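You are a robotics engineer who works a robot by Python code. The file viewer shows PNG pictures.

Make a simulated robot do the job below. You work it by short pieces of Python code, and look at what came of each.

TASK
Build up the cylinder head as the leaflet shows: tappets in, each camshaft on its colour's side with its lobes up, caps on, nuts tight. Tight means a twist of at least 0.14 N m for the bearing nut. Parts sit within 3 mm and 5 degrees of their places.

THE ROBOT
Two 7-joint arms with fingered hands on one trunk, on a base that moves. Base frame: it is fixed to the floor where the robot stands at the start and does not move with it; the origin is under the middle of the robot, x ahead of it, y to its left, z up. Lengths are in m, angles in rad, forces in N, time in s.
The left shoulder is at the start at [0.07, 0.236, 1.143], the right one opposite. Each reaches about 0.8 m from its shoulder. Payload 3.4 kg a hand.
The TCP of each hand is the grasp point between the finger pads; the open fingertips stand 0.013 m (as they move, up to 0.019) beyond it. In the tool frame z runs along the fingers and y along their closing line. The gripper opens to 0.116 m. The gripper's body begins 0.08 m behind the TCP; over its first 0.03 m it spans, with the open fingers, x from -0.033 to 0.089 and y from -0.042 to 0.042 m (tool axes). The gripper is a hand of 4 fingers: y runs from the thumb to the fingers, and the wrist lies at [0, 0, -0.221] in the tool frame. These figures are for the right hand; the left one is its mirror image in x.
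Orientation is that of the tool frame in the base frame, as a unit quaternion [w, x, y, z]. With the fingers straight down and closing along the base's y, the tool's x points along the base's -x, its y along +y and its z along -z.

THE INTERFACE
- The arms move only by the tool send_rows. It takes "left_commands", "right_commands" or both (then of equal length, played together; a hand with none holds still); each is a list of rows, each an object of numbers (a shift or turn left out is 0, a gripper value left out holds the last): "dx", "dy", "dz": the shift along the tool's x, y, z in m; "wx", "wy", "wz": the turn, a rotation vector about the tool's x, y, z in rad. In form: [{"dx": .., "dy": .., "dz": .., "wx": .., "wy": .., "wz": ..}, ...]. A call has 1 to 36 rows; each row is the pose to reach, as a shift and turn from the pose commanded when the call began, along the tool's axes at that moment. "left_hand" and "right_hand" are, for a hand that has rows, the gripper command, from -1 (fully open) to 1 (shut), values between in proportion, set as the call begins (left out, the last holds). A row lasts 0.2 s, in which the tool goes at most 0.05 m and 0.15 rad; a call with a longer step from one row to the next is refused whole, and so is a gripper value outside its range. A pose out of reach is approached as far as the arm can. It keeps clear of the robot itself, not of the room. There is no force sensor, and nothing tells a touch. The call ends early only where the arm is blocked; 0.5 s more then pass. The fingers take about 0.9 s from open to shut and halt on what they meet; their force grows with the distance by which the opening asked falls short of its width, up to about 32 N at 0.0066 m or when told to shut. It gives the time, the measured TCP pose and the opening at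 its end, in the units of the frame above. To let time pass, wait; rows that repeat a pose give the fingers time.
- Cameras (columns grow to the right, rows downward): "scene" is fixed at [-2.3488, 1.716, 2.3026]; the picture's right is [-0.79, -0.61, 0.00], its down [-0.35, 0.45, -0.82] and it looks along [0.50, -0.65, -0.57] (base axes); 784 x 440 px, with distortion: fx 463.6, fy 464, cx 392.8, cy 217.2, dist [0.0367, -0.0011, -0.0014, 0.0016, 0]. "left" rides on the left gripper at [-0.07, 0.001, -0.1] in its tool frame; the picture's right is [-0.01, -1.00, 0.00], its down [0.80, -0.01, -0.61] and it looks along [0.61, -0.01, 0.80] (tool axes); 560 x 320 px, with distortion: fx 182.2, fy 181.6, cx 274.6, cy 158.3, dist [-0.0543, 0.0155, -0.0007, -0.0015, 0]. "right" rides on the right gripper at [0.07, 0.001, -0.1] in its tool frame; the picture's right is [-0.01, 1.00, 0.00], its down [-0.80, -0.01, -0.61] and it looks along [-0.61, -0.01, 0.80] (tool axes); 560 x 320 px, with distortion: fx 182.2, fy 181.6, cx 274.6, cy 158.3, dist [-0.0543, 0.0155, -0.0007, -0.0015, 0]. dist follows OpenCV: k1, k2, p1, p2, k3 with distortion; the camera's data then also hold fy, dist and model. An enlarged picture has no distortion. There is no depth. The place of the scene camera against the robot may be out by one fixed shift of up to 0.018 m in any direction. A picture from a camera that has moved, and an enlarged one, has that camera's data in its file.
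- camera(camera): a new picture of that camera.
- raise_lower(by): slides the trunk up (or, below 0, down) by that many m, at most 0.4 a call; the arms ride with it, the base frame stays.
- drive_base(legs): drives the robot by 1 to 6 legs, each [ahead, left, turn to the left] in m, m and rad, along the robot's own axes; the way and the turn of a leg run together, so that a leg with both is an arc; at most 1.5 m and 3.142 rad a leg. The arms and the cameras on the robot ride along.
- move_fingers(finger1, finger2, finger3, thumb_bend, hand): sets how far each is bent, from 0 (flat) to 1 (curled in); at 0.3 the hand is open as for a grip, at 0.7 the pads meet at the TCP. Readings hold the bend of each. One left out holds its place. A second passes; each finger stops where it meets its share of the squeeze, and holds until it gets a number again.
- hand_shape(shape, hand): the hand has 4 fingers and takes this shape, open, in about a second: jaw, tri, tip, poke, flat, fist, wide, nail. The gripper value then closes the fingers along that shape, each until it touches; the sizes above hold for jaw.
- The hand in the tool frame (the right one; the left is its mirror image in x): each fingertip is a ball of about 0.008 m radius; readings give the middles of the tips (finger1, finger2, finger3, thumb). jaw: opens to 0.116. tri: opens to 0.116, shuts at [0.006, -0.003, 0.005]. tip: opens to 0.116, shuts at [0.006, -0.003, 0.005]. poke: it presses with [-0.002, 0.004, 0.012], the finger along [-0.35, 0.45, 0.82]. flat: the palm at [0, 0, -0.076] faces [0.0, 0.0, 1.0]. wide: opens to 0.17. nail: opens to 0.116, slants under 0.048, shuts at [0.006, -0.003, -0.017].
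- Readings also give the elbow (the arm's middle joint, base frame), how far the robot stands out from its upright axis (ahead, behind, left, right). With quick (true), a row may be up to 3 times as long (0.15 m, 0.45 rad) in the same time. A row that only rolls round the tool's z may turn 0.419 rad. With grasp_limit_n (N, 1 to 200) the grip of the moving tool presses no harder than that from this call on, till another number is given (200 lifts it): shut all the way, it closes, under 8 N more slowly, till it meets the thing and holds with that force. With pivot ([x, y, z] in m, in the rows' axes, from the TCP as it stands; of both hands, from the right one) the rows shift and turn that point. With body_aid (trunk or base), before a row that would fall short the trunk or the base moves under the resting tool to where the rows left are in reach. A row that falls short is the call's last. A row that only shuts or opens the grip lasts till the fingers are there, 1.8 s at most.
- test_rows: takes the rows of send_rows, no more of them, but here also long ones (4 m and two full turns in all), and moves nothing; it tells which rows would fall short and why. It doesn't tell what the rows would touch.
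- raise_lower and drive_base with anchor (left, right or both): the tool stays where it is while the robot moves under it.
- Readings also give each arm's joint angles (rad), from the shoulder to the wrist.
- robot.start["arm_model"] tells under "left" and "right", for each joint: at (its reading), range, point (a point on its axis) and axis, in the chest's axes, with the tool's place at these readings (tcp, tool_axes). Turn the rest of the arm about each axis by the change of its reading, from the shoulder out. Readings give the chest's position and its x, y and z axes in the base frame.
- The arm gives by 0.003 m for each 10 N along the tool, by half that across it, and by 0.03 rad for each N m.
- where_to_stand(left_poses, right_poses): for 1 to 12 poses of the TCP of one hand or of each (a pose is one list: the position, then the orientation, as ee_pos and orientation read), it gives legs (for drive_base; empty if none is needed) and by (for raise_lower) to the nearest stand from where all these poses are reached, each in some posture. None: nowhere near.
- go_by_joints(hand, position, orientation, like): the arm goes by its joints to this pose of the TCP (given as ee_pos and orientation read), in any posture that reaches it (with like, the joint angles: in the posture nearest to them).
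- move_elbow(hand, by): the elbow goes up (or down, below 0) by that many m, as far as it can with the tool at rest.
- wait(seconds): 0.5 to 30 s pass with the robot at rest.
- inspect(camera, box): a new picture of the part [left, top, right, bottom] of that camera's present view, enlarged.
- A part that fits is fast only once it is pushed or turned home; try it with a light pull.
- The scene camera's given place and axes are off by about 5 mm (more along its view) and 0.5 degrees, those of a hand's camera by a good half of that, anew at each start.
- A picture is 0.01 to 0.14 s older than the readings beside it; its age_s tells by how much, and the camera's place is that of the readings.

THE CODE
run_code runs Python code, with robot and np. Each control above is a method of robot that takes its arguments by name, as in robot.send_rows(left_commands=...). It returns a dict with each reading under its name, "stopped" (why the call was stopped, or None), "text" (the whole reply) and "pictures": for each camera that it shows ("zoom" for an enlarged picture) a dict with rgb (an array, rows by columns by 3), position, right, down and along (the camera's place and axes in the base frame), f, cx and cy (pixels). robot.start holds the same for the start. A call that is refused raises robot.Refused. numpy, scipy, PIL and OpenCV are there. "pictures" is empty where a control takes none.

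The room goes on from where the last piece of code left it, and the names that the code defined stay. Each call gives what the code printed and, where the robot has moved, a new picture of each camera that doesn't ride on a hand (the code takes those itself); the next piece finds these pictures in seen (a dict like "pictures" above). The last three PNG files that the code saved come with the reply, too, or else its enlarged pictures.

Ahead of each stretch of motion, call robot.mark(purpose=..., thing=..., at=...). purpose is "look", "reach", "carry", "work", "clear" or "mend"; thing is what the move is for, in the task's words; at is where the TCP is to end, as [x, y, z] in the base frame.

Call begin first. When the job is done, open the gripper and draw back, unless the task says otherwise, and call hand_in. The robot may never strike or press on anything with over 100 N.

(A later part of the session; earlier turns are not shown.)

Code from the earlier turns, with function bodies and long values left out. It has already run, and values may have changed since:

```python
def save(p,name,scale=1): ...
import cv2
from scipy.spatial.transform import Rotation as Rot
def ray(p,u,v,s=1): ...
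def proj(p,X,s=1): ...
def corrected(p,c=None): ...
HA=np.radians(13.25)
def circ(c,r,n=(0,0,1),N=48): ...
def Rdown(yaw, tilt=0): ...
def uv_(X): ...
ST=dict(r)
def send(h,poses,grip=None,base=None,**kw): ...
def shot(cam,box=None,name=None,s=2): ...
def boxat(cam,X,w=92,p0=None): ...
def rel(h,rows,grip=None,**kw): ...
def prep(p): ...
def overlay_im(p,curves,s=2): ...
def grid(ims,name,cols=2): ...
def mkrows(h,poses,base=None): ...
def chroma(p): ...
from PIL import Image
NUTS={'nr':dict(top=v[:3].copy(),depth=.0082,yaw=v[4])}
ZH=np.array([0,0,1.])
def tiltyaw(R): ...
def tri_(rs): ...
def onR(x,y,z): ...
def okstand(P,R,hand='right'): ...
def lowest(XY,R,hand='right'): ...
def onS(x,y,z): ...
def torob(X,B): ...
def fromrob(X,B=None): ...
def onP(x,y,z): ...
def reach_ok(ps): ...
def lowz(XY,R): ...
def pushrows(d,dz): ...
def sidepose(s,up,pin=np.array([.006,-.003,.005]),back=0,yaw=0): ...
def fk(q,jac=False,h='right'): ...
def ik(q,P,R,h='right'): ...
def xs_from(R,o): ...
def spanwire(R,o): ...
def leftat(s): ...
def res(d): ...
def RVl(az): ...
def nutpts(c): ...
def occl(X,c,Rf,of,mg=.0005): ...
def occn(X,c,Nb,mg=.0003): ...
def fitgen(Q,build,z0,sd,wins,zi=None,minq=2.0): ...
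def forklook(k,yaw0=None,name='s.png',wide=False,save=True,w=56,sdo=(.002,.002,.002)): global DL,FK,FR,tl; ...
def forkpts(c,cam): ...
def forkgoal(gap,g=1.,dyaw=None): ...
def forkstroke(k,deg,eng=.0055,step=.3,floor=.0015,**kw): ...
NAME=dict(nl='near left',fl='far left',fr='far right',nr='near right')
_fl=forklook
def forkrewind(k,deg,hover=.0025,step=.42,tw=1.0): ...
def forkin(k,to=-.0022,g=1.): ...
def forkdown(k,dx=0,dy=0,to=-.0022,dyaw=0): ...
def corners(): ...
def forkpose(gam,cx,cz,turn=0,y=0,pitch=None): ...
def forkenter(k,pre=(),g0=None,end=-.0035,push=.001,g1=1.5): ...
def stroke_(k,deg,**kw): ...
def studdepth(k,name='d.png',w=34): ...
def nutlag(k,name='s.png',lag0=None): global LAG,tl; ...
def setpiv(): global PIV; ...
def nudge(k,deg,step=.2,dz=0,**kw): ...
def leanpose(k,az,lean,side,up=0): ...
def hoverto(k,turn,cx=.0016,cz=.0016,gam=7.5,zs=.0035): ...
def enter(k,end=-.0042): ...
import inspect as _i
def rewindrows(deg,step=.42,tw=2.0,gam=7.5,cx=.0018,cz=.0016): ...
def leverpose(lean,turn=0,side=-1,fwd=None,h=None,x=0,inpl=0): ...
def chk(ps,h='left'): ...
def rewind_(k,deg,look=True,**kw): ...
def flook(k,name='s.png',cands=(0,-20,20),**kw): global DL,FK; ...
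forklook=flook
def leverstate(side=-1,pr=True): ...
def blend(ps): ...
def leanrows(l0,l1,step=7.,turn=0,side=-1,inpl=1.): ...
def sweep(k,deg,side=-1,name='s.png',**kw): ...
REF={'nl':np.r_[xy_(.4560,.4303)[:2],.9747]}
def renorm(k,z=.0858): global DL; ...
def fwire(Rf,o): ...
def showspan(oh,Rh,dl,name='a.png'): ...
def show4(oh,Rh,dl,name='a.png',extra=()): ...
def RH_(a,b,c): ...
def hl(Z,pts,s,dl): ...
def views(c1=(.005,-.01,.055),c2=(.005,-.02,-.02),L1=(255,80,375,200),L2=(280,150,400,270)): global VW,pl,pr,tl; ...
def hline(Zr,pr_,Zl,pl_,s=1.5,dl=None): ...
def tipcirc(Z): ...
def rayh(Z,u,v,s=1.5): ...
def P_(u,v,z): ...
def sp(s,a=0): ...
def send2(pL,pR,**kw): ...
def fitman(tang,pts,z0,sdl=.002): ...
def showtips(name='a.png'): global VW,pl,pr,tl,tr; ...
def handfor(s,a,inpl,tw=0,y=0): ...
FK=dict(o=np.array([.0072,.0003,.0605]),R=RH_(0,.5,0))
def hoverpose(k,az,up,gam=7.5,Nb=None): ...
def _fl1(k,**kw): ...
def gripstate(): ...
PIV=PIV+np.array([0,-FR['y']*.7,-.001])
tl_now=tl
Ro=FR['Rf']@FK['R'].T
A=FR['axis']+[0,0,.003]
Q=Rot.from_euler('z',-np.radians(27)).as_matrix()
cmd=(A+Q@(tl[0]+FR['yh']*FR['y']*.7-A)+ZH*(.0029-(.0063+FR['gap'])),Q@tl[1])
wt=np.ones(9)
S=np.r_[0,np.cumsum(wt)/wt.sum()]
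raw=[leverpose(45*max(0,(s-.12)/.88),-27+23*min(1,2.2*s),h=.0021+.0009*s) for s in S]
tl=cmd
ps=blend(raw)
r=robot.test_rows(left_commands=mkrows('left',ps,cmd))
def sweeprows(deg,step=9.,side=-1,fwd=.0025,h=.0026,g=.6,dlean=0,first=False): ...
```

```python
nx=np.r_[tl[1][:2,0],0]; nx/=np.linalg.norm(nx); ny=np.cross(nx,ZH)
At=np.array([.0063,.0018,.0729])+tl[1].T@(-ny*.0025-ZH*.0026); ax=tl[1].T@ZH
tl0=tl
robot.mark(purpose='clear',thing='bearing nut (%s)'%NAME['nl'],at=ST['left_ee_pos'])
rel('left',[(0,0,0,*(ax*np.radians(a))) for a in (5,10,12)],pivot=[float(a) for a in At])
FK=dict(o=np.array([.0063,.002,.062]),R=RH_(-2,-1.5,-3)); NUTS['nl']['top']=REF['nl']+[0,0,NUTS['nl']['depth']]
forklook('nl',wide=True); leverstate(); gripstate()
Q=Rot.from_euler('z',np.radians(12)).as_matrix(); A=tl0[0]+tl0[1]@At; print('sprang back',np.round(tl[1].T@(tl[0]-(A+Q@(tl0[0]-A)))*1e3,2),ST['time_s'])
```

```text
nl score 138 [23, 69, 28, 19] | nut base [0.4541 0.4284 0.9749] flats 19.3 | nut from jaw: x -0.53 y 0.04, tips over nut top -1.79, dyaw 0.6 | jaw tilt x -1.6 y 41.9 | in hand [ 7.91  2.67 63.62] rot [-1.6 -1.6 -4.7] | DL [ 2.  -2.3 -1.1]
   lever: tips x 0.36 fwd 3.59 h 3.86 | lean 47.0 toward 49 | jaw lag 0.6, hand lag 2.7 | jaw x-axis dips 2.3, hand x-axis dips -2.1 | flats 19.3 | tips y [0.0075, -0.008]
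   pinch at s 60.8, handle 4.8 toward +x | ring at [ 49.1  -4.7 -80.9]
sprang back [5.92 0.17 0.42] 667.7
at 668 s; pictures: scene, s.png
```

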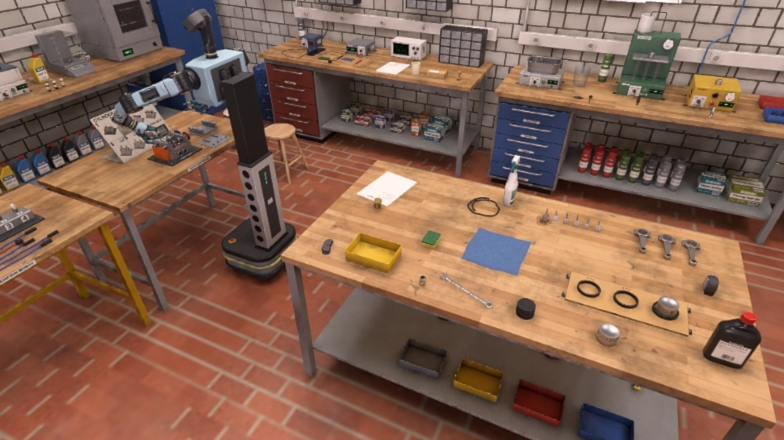

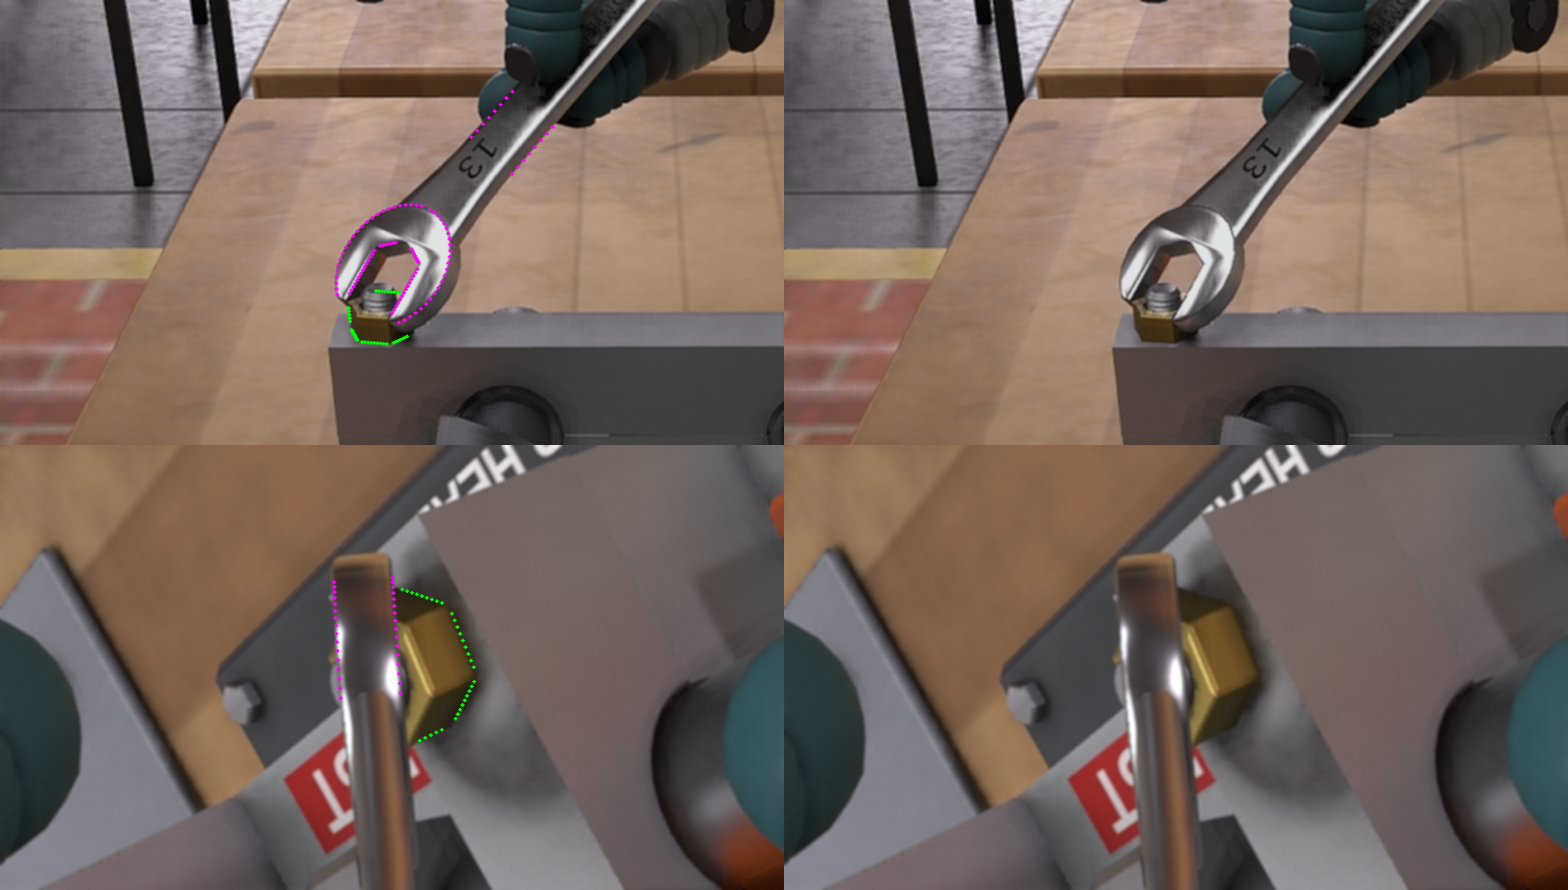

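```python
Z=shot('scene',(85,90,175,170)); save(Z,'a.png',2)
Z=shot('right',(230,100,330,165)); save(Z,'b.png',2.5)
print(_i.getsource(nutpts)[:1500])
```

```text
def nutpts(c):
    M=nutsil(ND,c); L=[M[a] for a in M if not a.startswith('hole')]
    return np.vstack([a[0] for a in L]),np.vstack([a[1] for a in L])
at 668 s; pictures: a.png, b.png
```

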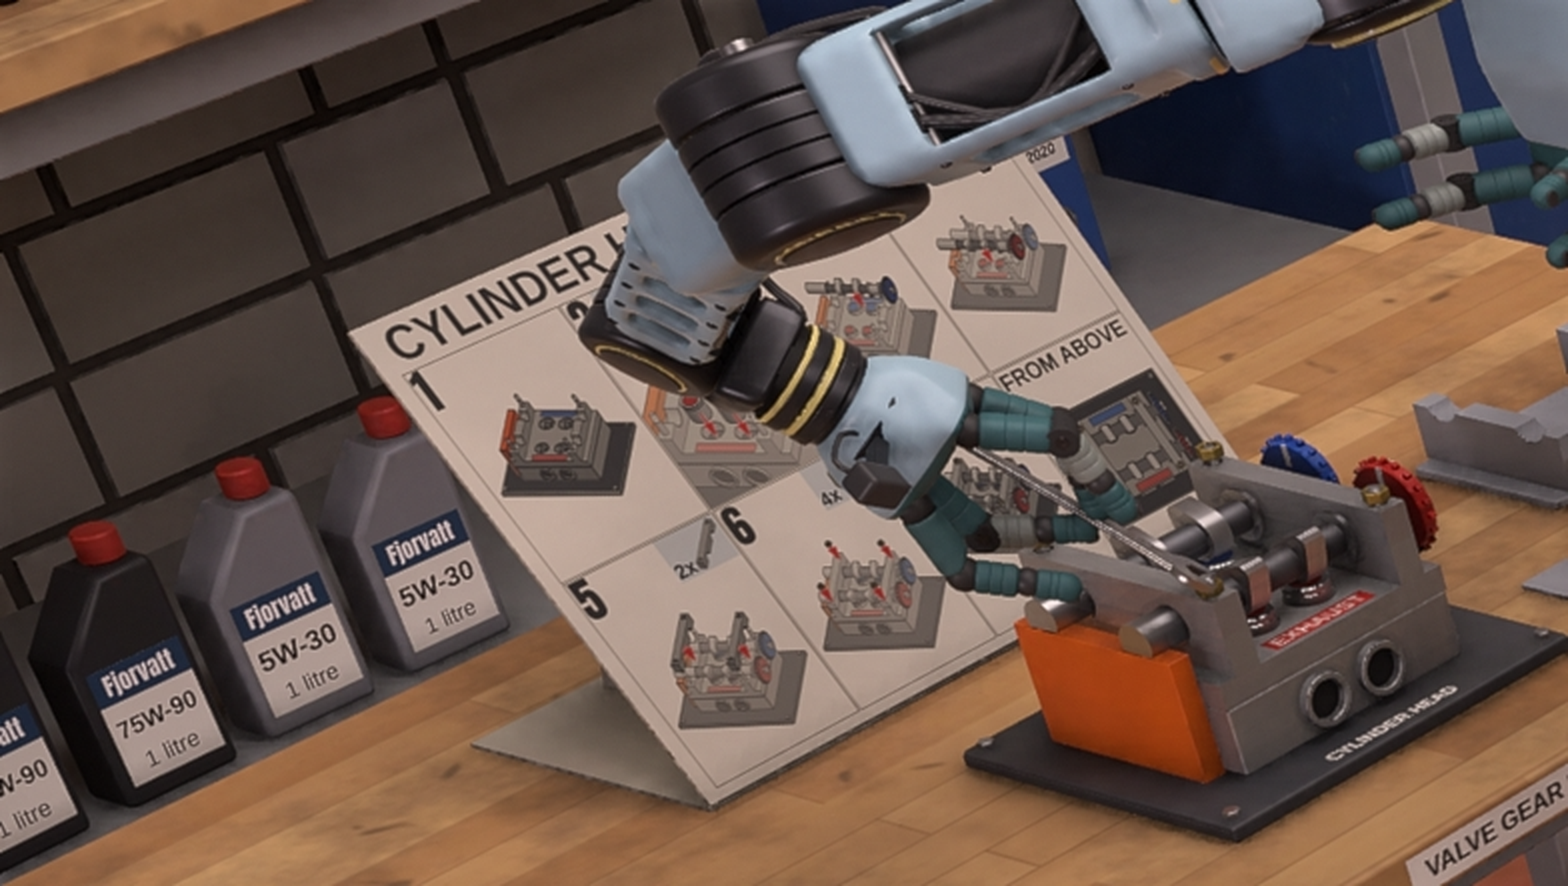

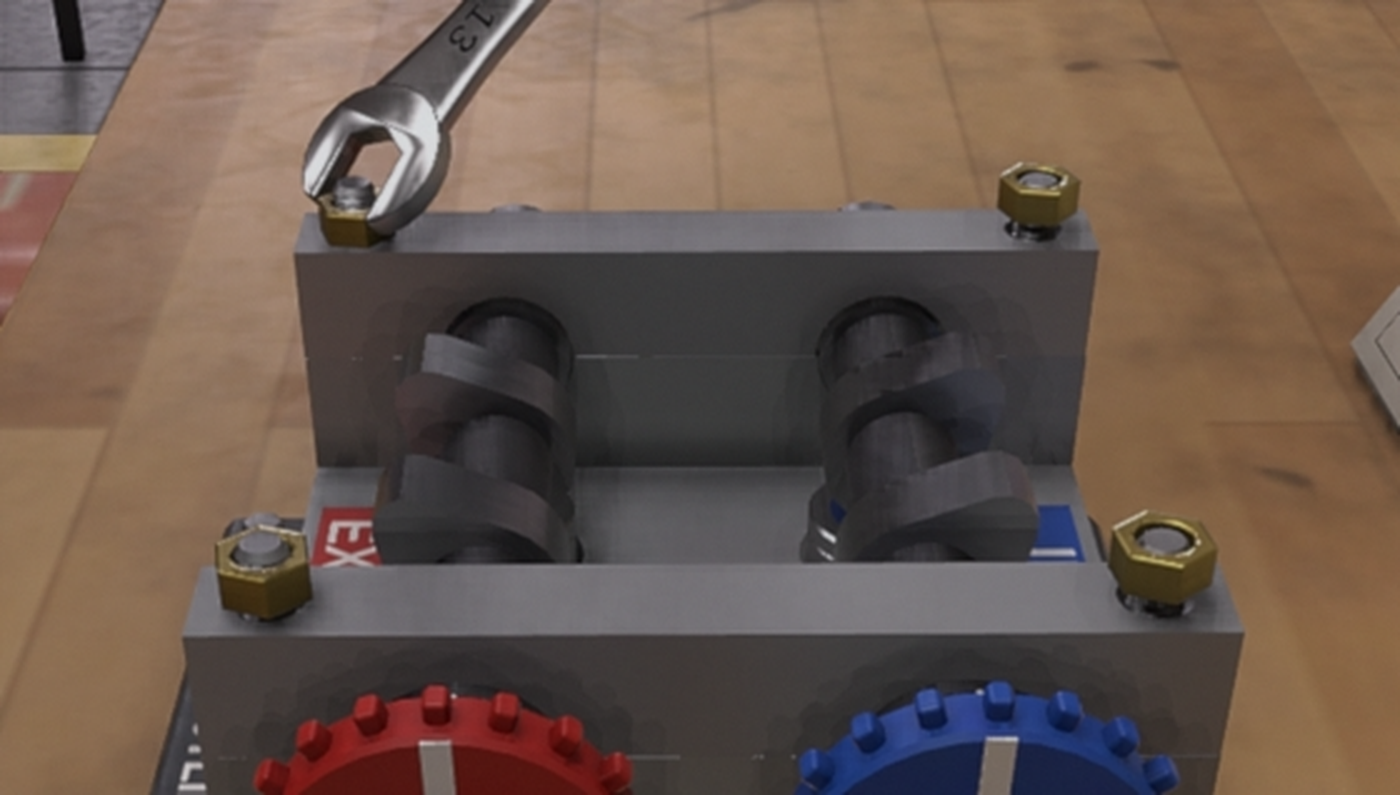

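```python
def nutside(k,name=None,wide=True,upd_=True):
    "nut's place and angle from the right camera alone"
    N=NUTS[k]; Nb=N['top']-[0,0,N['depth']]; Z=shot('right',boxat('right',Nb+[0,0,.004],w=50)); Q=[prep(chroma(Z)),prep(Z)]; c=Q[0]['position']; cache={}; res=[]
    def build(z,zf):
        Rn=Rot.from_euler('z',z[3]).as_matrix()
        if zf is None: cache['g']=nutpts(Rn.T@(c-z[:3]))
        X=cache['g'][0]@Rn.T+z[:3]; return [(i,X,cache['g'][1]@Rn.T,np.ones(len(X),bool)) for i in (0,1)]
    # start from the middle of the brass-coloured patch
    im=Z['rgb'].astype(float); m=(im[...,1]>im[...,2]*1.9)&(im[...,1]>im[...,0]*.68)&(im[...,0]>40); uv0=proj(corrected(Z),Nb+[0,0,.003])[0]; yy,xx=np.nonzero(m); sel=np.hypot(xx-uv0[0],yy-uv0[1])<70
    o,r=ray(corrected(Z),xx[sel].mean(),yy[sel].mean(),1); r=r/np.linalg.norm(r); P=o+r*((Nb-o)@r)-[0,0,.0028]
    for dy in ((0,-20,20) if wide else (0,)):
        for dz in (0,.001,-.001):
            z0=np.r_[P+[0,0,dz],N['yaw']+np.radians(dy)]
            try: res.append(fitgen(Q,build,z0,np.array([.002,.002,.002,.25]),(.001,.0005,.0003)))
            except Exception as e: pass
    z,sc,parts=max(res,key=lambda r:r[1]); u=(z[:3]-c)/np.linalg.norm(z[:3]-c); 
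    print(k,'score %d'%sc,parts,'base',np.round(uv_(z[:3]),4),'was',np.round(uv_(Nb),4),'flats %.1f (was %.1f)'%(np.degrees(z[3]-HA)%60,np.degrees(N['yaw']-HA)%60))
    if upd_: N['top']=z[:3]+[0,0,N['depth']]; N['yaw']=z[3]
    G=build(z,None)[0]; o=np.array(Image.fromarray(Z['rgb']).resize((784,445),Image.LANCZOS))
    for a in proj(corrected(Z),G[1],1.4): cv2.circle(o,(int(a[0]*16),int(a[1]*16)),16,(0,255,0),-1,cv2.LINE_AA,4)
    return o
NUTS['nl']['depth']=.0105; NUTS['nl']['top']=FR['Nb']+[0,0,.0105]
for k in ('fl','fr','nr'): NUTS[k]['top']=NUTS[k]['top']+P_(-.001,-.002,-.0015)-P_(0,0,0)
grid([nutside(k) for k in ('fl','fr','nr')]+[np.zeros((445,784,3),np.uint8)],'a.png')
```

```text
fl score 86 [45, 41] base [0.5833 0.4312 0.9771] was [0.5816 0.4262 0.9795] flats 23.1 (was 19.9)
fr score 35 [13, 23] base [0.5826 0.3031 0.9769] was [0.581  0.302  0.9786] flats 43.0 (was 9.0)
nr score 56 [24, 33] base [0.4535 0.3027 0.9768] was [0.4537 0.3036 0.9767] flats 11.0 (was 10.7)
at 668 s; pictures: a.png
```

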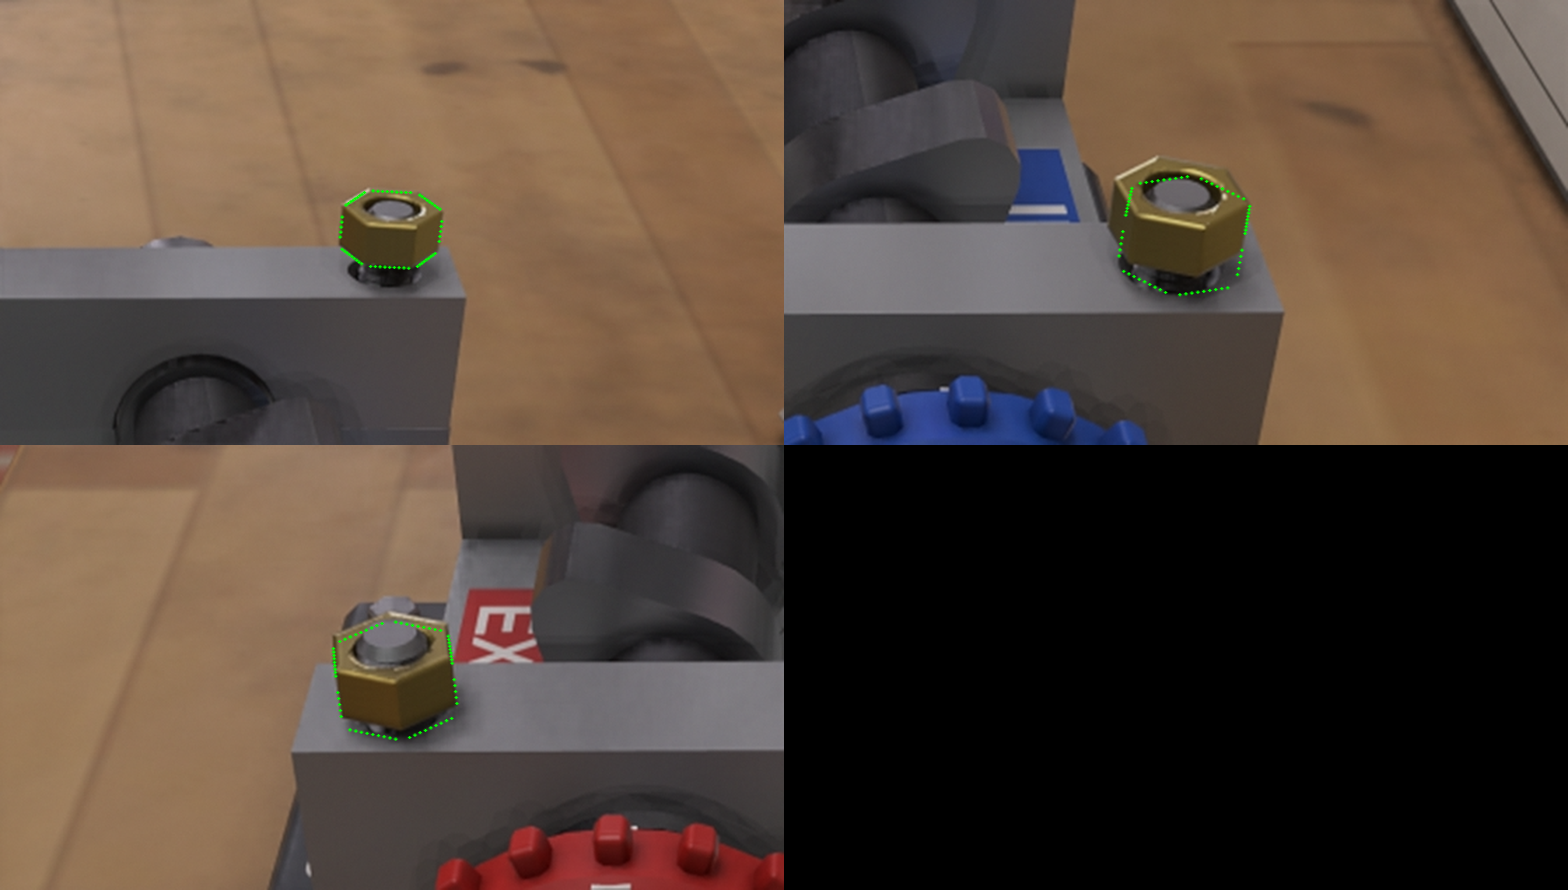

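```python
NUTS['fr'].update(top=P_(.5818,.302,.9797+.00603),yaw=HA+np.radians(9.)); NUTS['nr'].update(top=P_(.4535,.3025,.9778+.0082),yaw=HA+np.radians(10.7))
c=np.array(corrected(shot('right'))['position']); Nb=NUTS['fl']['top']-[0,0,.0061]; Nb=c+(Nb-c)*(.9793-c[2])/(Nb[2]-c[2]); NUTS['fl']['top']=Nb+[0,0,.0061]; NUTS['fl']['yaw']=HA+np.radians(21); print(uv_(Nb))
FK0=dict(FK); FK=dict(o=np.array([.007,.001,.0625]),R=RH_(-.5,-1.5,-2)); DL=np.array([.001,-.0012,-.0003])
def carryrows(k,az,up=.009,lift=.014,w=.14):
    E=hoverpose(k,az,up); th=FK['o']+FK['R']@[0,0,.01095]; t0=tl[0]+tl[1]@th; t1=E[0]+E[1]@th
    w0,y0=tiltyaw(tl[1]); w1,y1=tiltyaw(E[1]); q7=ST['left_joint angles'][6]; return E,th,t0,t1,w0,y0,w1,y1
def carry(k,az,dyaw,up=.009,lift=.014,w=.2):
    "lift straight, then go over to nut k while the hand turns by about dyaw deg (anticlockwise) and stands up"
    E,th,t0,t1,w0,y0,w1,y1=carryrows(k,az,up); a=np.radians(dyaw); dy=a+((y1-y0-a+np.pi)%(2*np.pi)-np.pi)
    ps=[(tl[0]+ZH*lift*s,tl[1]) for s in (.3,.75,1.05)]; n=int(np.ceil(max(np.hypot(np.linalg.norm(w1-w0)/.11,dy/w),np.linalg.norm(t1-t0)/.025)+1.5)); wt=np.ones(n); wt[0]=.4; wt[-1]=.35
    for s in np.cumsum(wt)/wt.sum():
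        R=Rot.from_rotvec(w0+(w1-w0)*s).as_matrix()@Rdown(y0+dy*s); t=t0+ZH*lift+(t1-t0-ZH*lift)*s+ZH*.012*np.sin(np.pi*s); ps.append((t-R@th,R))
    r=robot.test_rows(left_commands=mkrows('left',ps,tl)); print(len(ps),np.round(chk(ps)[-1],2),r['text'][:18])
    if not r['text'].startswith('every row'): print(r['text'][:600]); return
    robot.mark(purpose='carry',thing='spanner to bearing nut (%s)'%NAME[k],at=[float(a) for a in E[0]])
    send('left',ps,base=tl,quick=True); print('t',ST['time_s'],ST['left_joint angles'],ST['left_fingertips'][1:3]); forklook(k,wide=True); corners(); gripstate()
carry('fl',199,60)
```

```text
[0.5824 0.4264 0.9793]
15 [ 1.65  0.65 -2.1   1.73 -1.76  1.07  3.01] every row is in re
t 671.3 [1.593, 0.695, -2.012, 1.761, -1.813, 1.134, 3.016] [[0.0184, 0.0075, 0.0037], [0.0184, -0.008, 0.0029]]
fl score 164 [43, 75, 28, 18] | nut base [0.5827 0.4293 0.9783] flats 18.8 | nut from jaw: x 4.22 y -2.45, tips over nut top 11.71, dyaw -2.3 | jaw tilt x 6.7 y 0.1 | in hand [ 7.14  1.58 64.07] rot [-0.4 -2.3 -4. ] | DL [ 1.6  0.6 -1.6]
   low prong: 3.71 outside its flat, height 9.69 | high prong: -3.37 outside, height 11.26 | y 2.61
   pinch at s 61.3, handle 5.1 toward +x | ring at [ 50.4  -2.3 -80. ]
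at 671 s; pictures: scene, s.png
```

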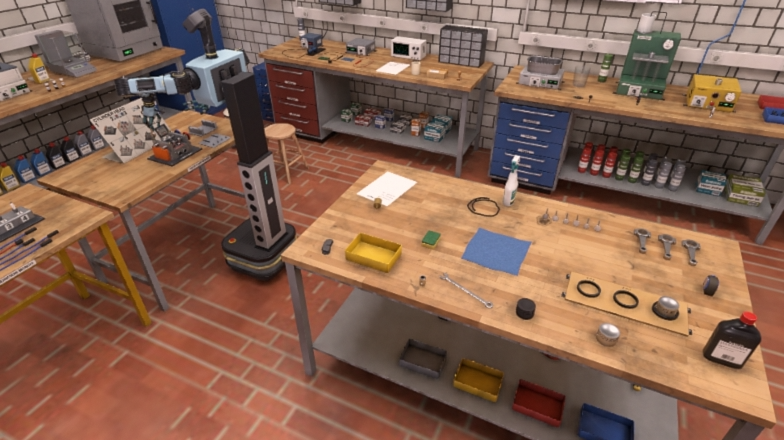

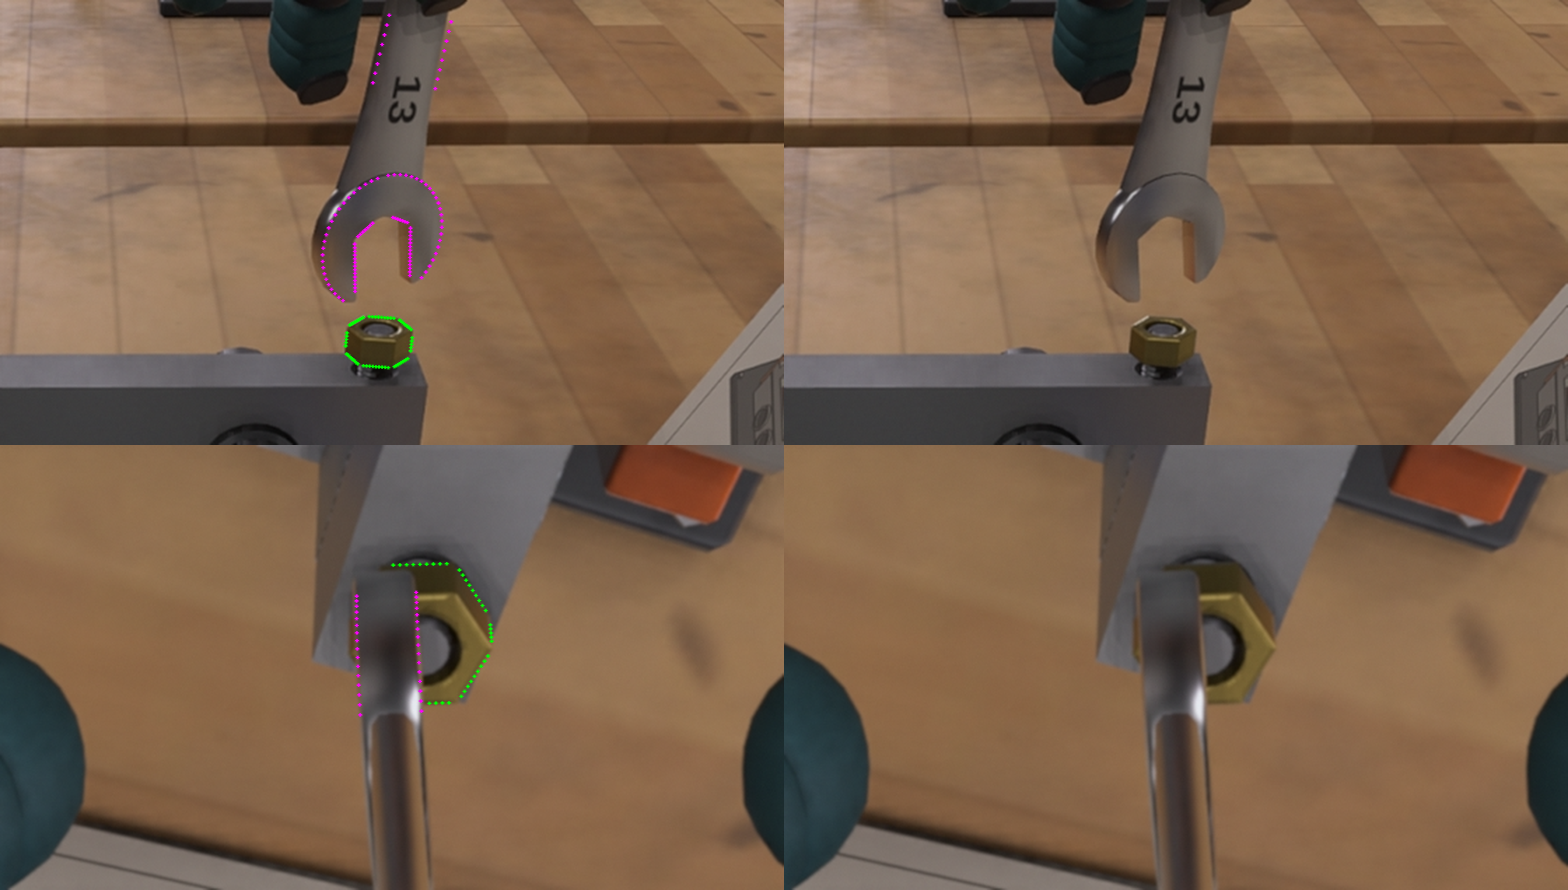

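```python
def gripview(name='a.png'):
    Z=shot('right',boxat('right',tl[0]+tl[1]@[.025,0,-.01]-DL,w=130)); c=np.array(corrected(Z)['position']); T=[tl[0]+tl[1]@np.array(t)-DL for t in ST['left_fingertips'][1:3]]
    a=overlay_im(Z,fwire(FR['Rf'],FR['o']-DL)+[(circ(t,.008,(c-t)/np.linalg.norm(c-t)),(255,0,255)) for t in T],3); b=np.array(Image.fromarray(np.clip((Z['rgb']/255.)**.7*255,0,255).astype(np.uint8)).resize(a.shape[1::-1],Image.LANCZOS)); w=a.shape[1]
    Image.fromarray(np.hstack([a[:,w//4:3*w//4],b[:,w//4:3*w//4]])).save(name); return Z
ZG=gripview()
```

```text
at 671 s; pictures: a.png
```

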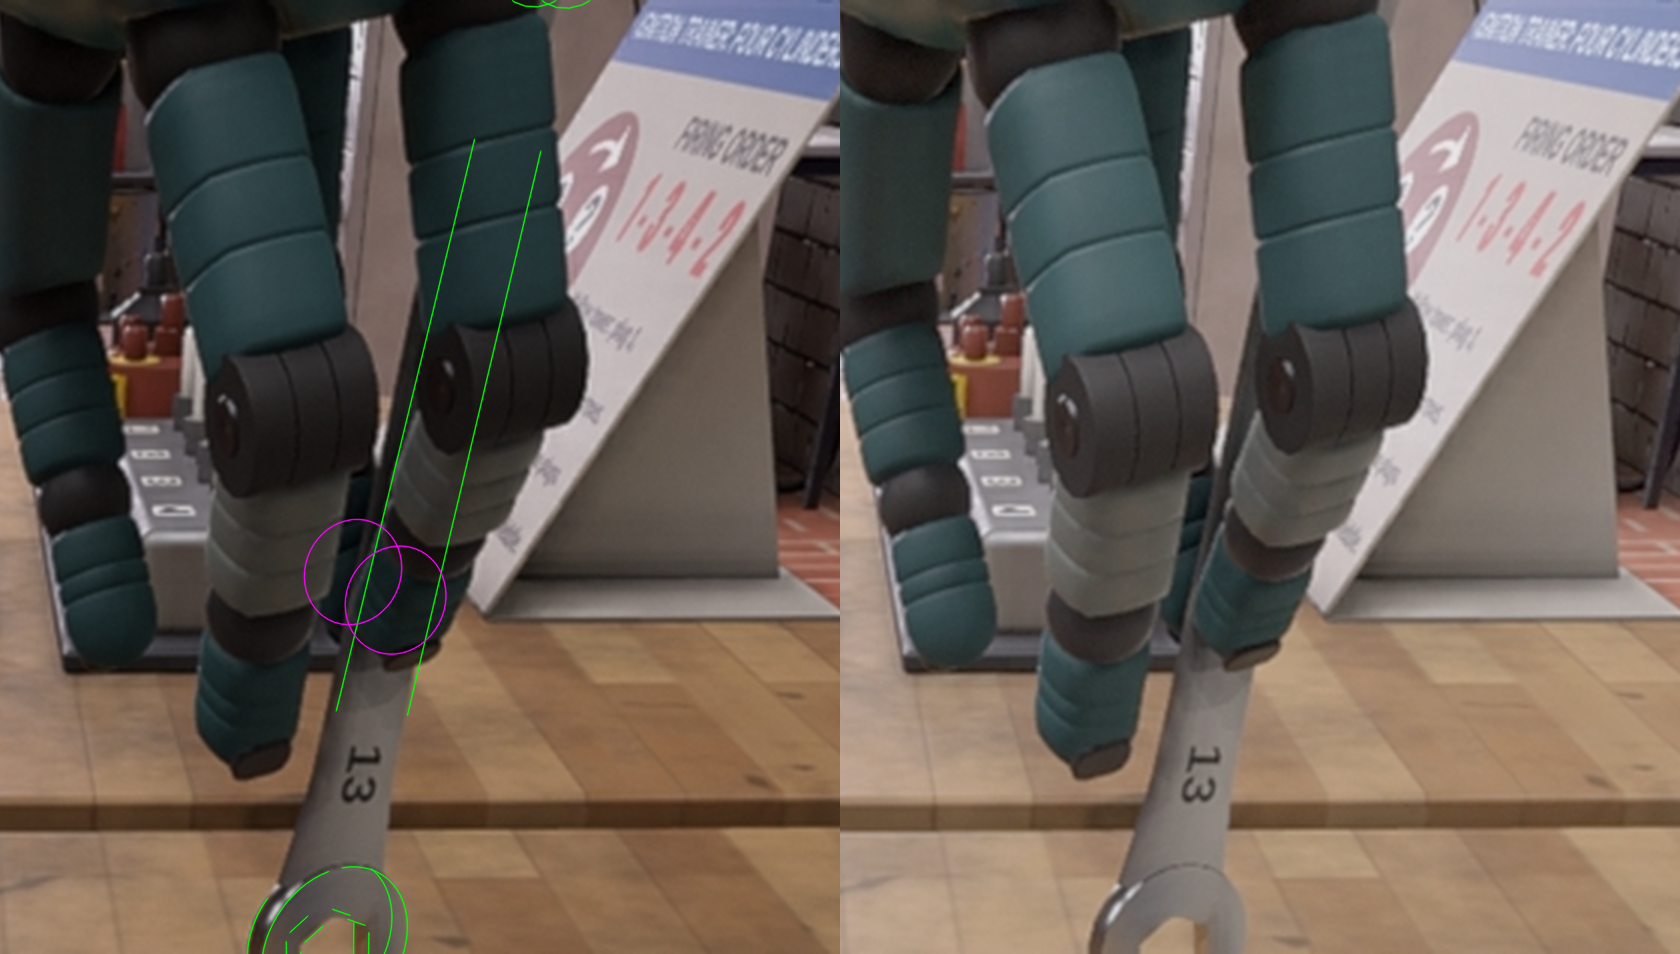

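```python
ZJ=.0625
def _fl1(k,**kw):
    global DL
    c=np.array([-.07,.001,-.1]); o=c+(FK['o']-c)*(ZJ-c[2])/(FK['o'][2]-c[2]); DL=DL+tl[1]@(o-FK['o']); FK['o']=o
    w=Rot.from_matrix(FK['R']).as_rotvec(); w[0]=(-o[1]+np.mean(ST['left_fingertips'][1:3],0)[1])/.057; w[1]=np.radians(-.8)+(o[0]-.0064)/.059; FK['R']=Rot.from_rotvec(w).as_matrix(); return _fl(k,**kw)
forklook('fl',name=None); corners(); gripstate()
def lp(k,az,lean,up=0):
    R=RVl(az); d=HA+np.radians(az-90); R=Rot.from_rotvec(np.cross(ZH,[np.cos(d),np.sin(d),0])*np.radians(lean)).as_matrix()@R
    return NUTS[k]['top']+[0,0,-.008+up]-R@[.0064,0,.0735],R
for k in ('fl','fr','nr'):
  for lean in (35,):
    for a0 in (170,140,20,-10,-30,-50):
        ps=[lp(k,a,0,.02) for a in np.linspace(190,a0,max(2,int((190-a0)/40)+2))]+[lp(k,a0,l) for l in (lean/3,lean*2/3,lean)]+[lp(k,a0-t,lean) for t in (20,40,60,80,95)]
        r=robot.test_rows(left_commands=mkrows('left',ps,tl)); Q=chk(ps); n=len(ps)
        print(k,lean,a0,'lean az',a0-90,'| n',n,np.round(Q[-6],1),np.round(Q[-1],1),r['text'].split('\n')[0][:150])
```

```text
fl score 170 [43, 82, 30, 16] | nut base [0.5829 0.4301 0.9779] flats 18.9 | nut from jaw: x 4.13 y -2.68, tips over nut top 11.67, dyaw -1.9 | jaw tilt x 8.2 y 0.6 | in hand [ 6.96  1.72 63.91] rot [-0.9 -0.8 -3.6] | DL [ 1.5 -0.3 -1.1]
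   low prong: 3.49 outside its flat, height 9.48 | high prong: -3.19 outside, height 11.39 | y 2.84
   pinch at s 61.4, handle 3.2 toward +x | ring at [ 46.4  -3.1 -81.2]
fl 35 170 lean az 80 | n 10 [ 1.2  0.8 -1.7  1.1 -0.9  1.1  1.4] [ 25.8  -0.4   0.2 -11.5  21.3 -35.5  18. ] left hand would fall short: row 7, 8, 9, 10 (row 7: the arm is stretched; short by 0.008 m and 0.175 rad; no clear posture reaches the last pose from 
fl 35 140 lean az 50 | n 11 [  1.2  -5.9  -1.6 -12.1  -4.2   4.7  -2.3] [-15.3  54.2 -46.8 234.4  -4.2  65.1  24.1] left hand would fall short: row 7, 8, 9, 10, 11 (row 7: the arm is stretched; short by 0.016 m and 0.367 rad; no clear posture reaches the last pose f
fl 35 20 lean az -70 | n 14 [ 1.3 -0.2 -2.1  0.3 -1.6  1.6 -0.6] [ 1.8  0.4 -2.5  2.  -2.5  1.  -0.8] every row is in reach
fl 35 -10 lean az -100 | n 15 [ 1.5  0.1 -2.2  1.2 -1.8  1.5 -0.5] [ 1.9  0.6 -2.7  2.1 -2.9  0.6 -1. ] every row is in reach
fl 35 -30 lean az -120 | n 15 [ 1.5  0.2 -2.2  1.5 -2.   1.4 -0.6] [ 1.9  0.7 -2.8  2.  -3.1  0.3 -1.3] every row is in reach
fl 35 -50 lean az -140 | n 16 [ 1.6  0.3 -2.2  1.8 -2.2  1.3 -0.7] [ 1.9  0.8 -2.8  1.8 -3.2 -0.1 -1.6] left hand would fall short: row 16 (row 16: joint 3, 7 at its end (1 is at the shoulder); short by 0.006 m and 0.454 rad; another posture of the arm r
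fr 35 170 lean az 80 | n 10 [ 1.2  0.6 -1.6  1.2 -1.1  1.   1.7] [ 83.9 101.8  15.4 127.4 -68.9  -4.8  44. ] left hand would fall short: row 7, 8, 9, 10 (row 7: the arm is stretched; short by 0.007 m and 0.122 rad; no clear posture reaches the last pose from 
fr 35 140 lean az 50 | n 11 [ 1.2  0.1 -1.6  0.3 -1.   1.5  1. ] [ 1176.4  -339.2 -5807.8 -1959.3  5867.1  1001.2  -459.2] left hand would fall short: row 7, 8, 9, 10, 11 (row 7: the arm is stretched; short by 0.014 m and 0.314 rad; no clear posture reaches the last pose f
fr 35 20 lean az -70 | n 14 [ -1.9   3.5  -1.   -8.5  -9.8   0.6 -12.4] [ -78.5   98.4    6.4  206.   -70.4  -18.1 -115.8] left hand would fall short: row 9, 10, 11 (row 9: joint 2 at its end (1 is at the shoulder); short by 0.016 m and 0.297 rad; another posture of the ar
fr 35 -10 lean az -100 | n 15 [ 1.3 -0.5 -2.2  0.4 -1.7  1.6 -0.7] [ 1.8  0.2 -2.5  2.  -2.6  0.8 -1. ] every row is in reach
fr 35 -30 lean az -120 | n 15 [ 1.4 -0.2 -2.2  1.1 -1.8  1.5 -0.7] [ 1.9  0.3 -2.6  2.  -2.9  0.5 -1.2] every row is in reach
fr 35 -50 lean az -140 | n 16 [ 1.5 -0.1 -2.2  1.4 -2.   1.4 -0.7] [ 1.9  0.5 -2.6  1.9 -3.1  0.1 -1.4] every row is in reach
nr 35 170 lean az 80 | n 10 [ 1.3  0.9 -1.9  1.9 -1.3  0.7  2. ] [ 1.3 -0.  -1.9  0.7 -1.2  1.7  0.5] every row is in reach
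nr 35 140 lean az 50 | n 11 [ 1.3  0.7 -1.8  1.5 -1.1  1.1  1.5] [ 1.3 -0.2 -2.   0.7 -1.4  1.7  0.2] every row is in reach
nr 35 20 lean az -70 | n 14 [ 1.4 -0.3 -2.1  0.9 -1.4  1.7 -0. ] [ 1.8 -0.2 -2.4  2.1 -2.2  1.3 -0.3] every row is in reach
nr 35 -10 lean az -100 | n 15 [ 1.5 -0.3 -2.2  1.3 -1.6  1.6 -0.1] [ 1.9 -0.1 -2.6  2.3 -2.7  1.1 -0.4] every row is in reach
nr 35 -30 lean az -120 | n 15 [ 1.6 -0.2 -2.2  1.6 -1.7  1.5 -0.2] [ 2.  -0.  -2.8  2.4 -3.2  0.9 -0.5] left hand would fall short: row 15 (row 15: joint 3, 5 at its end (1 is at the shoulder); short by 0.012 m and 0.785 rad; another posture of the arm r
nr 35 -50 lean az -140 | n 16 [ 1.6 -0.2 -2.3  1.8 -1.9  1.5 -0.3] [ 2.   0.1 -2.9  2.3 -3.6  0.7 -0.6] left hand would fall short: row 15, 16 (row 15: joint 3, 5 at its end (1 is at the shoulder); short by 0.015 m and 1.222 rad; another posture of the a
at 671 s; pictures: scene, 3189_zoom.png, 3192_zoom.png, 3193_zoom.png
```

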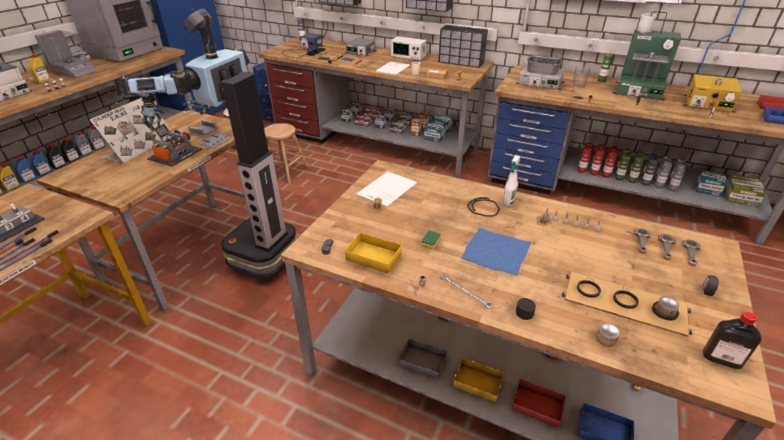

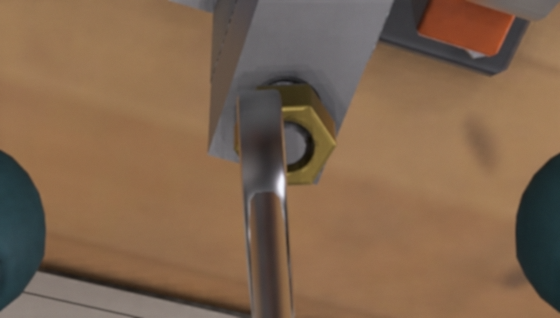

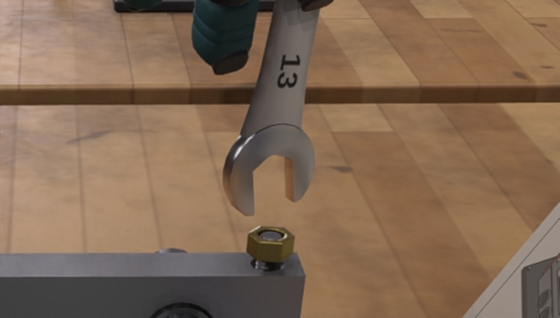

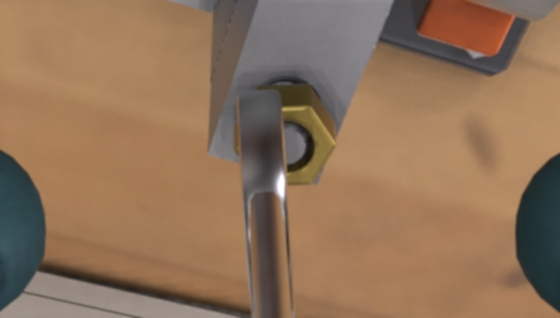

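```python
hoverto('fl',0,cx=.0018)
def hover_ok():
    C=corners()/1e3; cx=-C[0,0]-.00648; return -.001<cx<.004 and .0003<C[0,2]<.0045 and abs(C[:,1].mean())<.003 and abs(FR['dyaw'])<9
if hover_ok(): print(enter('fl'))
```

```text
low prong: 3.49 outside its flat, height 9.48 | high prong: -3.19 outside, height 11.39 | y 2.84
t 672.6 [1.576, 0.709, -2.014, 1.745, -1.808, 1.107, 2.951]
fl score 176 [43, 78, 40, 15] | nut base [0.5828 0.4295 0.9785] flats 19.4 | nut from jaw: x 2.12 y 0.58, tips over nut top 3.32, dyaw 0.7 | jaw tilt x 7.5 y 1.1 | in hand [ 5.23  1.77 60.13] rot [-0.8 -0.8 -3.4] | DL [ 0.4 -2.   2. ]
   low prong: 1.63 outside its flat, height 1.20 | high prong: -1.30 outside, height 2.95 | y -0.50
   low prong: 1.63 outside its flat, height 1.20 | high prong: -1.30 outside, height 2.95 | y -0.50
at 673 s; pictures: scene, s.png
```

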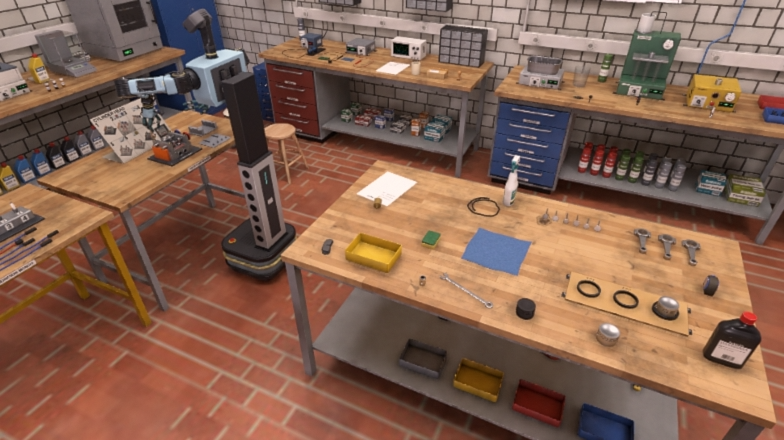

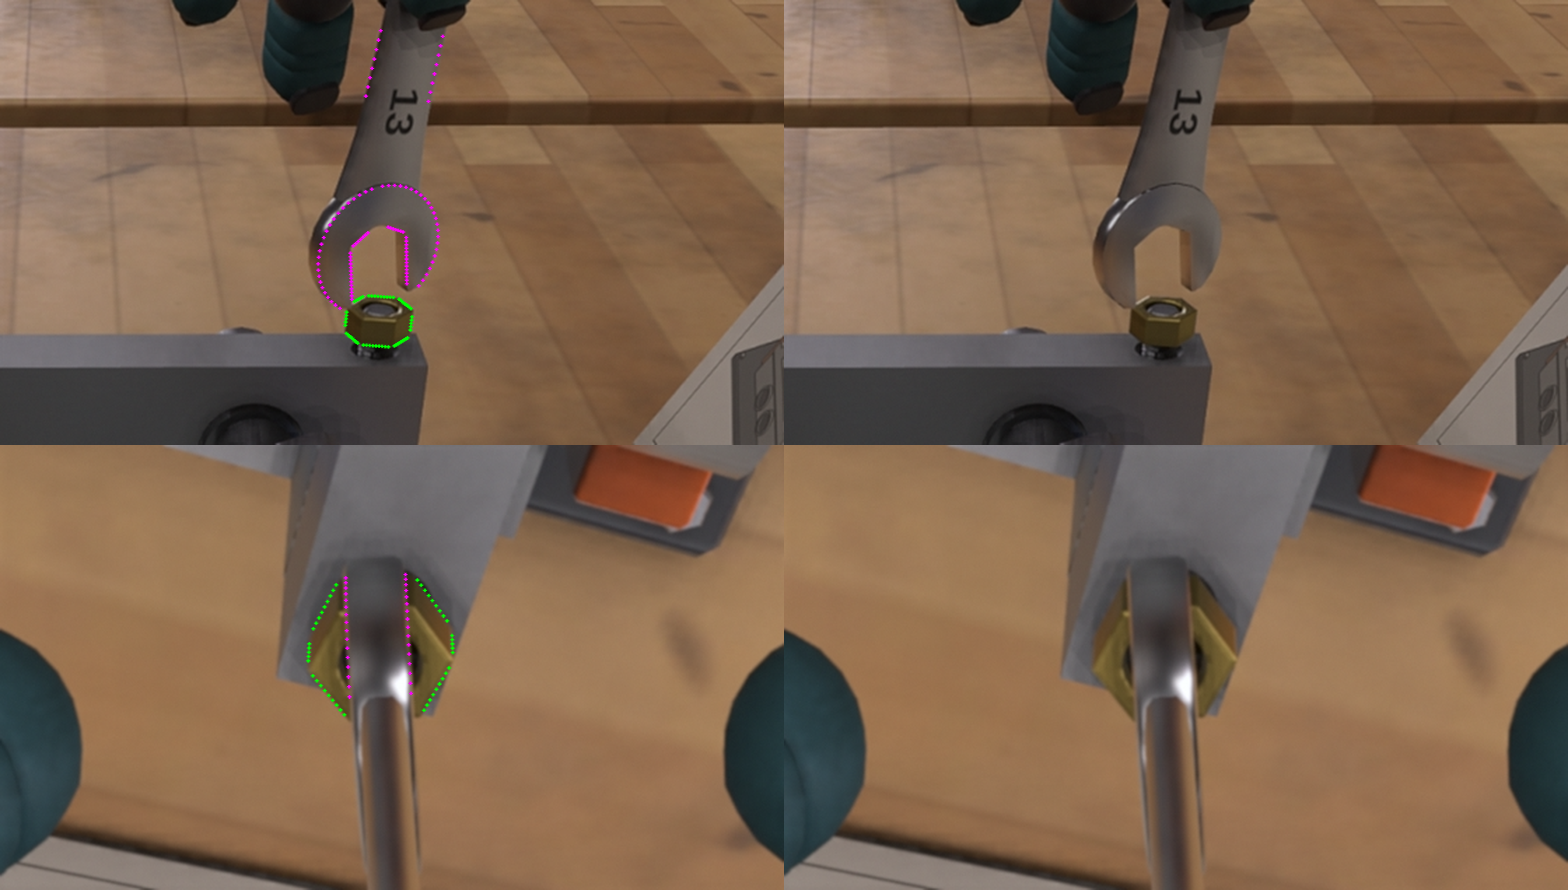

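```python
print(corners())
_src={n:_i.getsource(globals()[n]) for n in ('hoverto','enter','rewindrows')}
for n,s in _src.items(): exec(s.replace('corners()/1e3','corners()'))
def hover_ok():
    C=corners(); cx=-C[0,0]-.00648; return -.001<cx<.004 and .0003<C[0,2]<.005 and abs(C[:,1].mean())<.003 and abs(FR['dyaw'])<9
if hover_ok(): print(enter('fl'))
```

```text
low prong: 1.63 outside its flat, height 1.20 | high prong: -1.30 outside, height 2.95 | y -0.50
[[-0.0081 -0.0006  0.0012]
 [ 0.0052 -0.0004  0.003 ]]
   low prong: 1.63 outside its flat, height 1.20 | high prong: -1.30 outside, height 2.95 | y -0.50
   low prong: 1.63 outside its flat, height 1.20 | high prong: -1.30 outside, height 2.95 | y -0.50
t 674.4
fl score 155 [24, 74, 40, 18] | nut base [0.5828 0.4298 0.9783] flats 20.0 | nut from jaw: x 0.17 y 0.19, tips over nut top -2.94, dyaw -0.3 | jaw tilt x -0.4 y 1.3 | in hand [ 4.96  1.8  60.35] rot [-1.6 -1.4 -4.2] | DL [-0.6 -2.1  2.3]
   low prong: 0.43 outside its flat, height -4.13 | high prong: 0.01 outside, height -4.24 | y -0.07
True
at 674 s; pictures: scene, s.png
```

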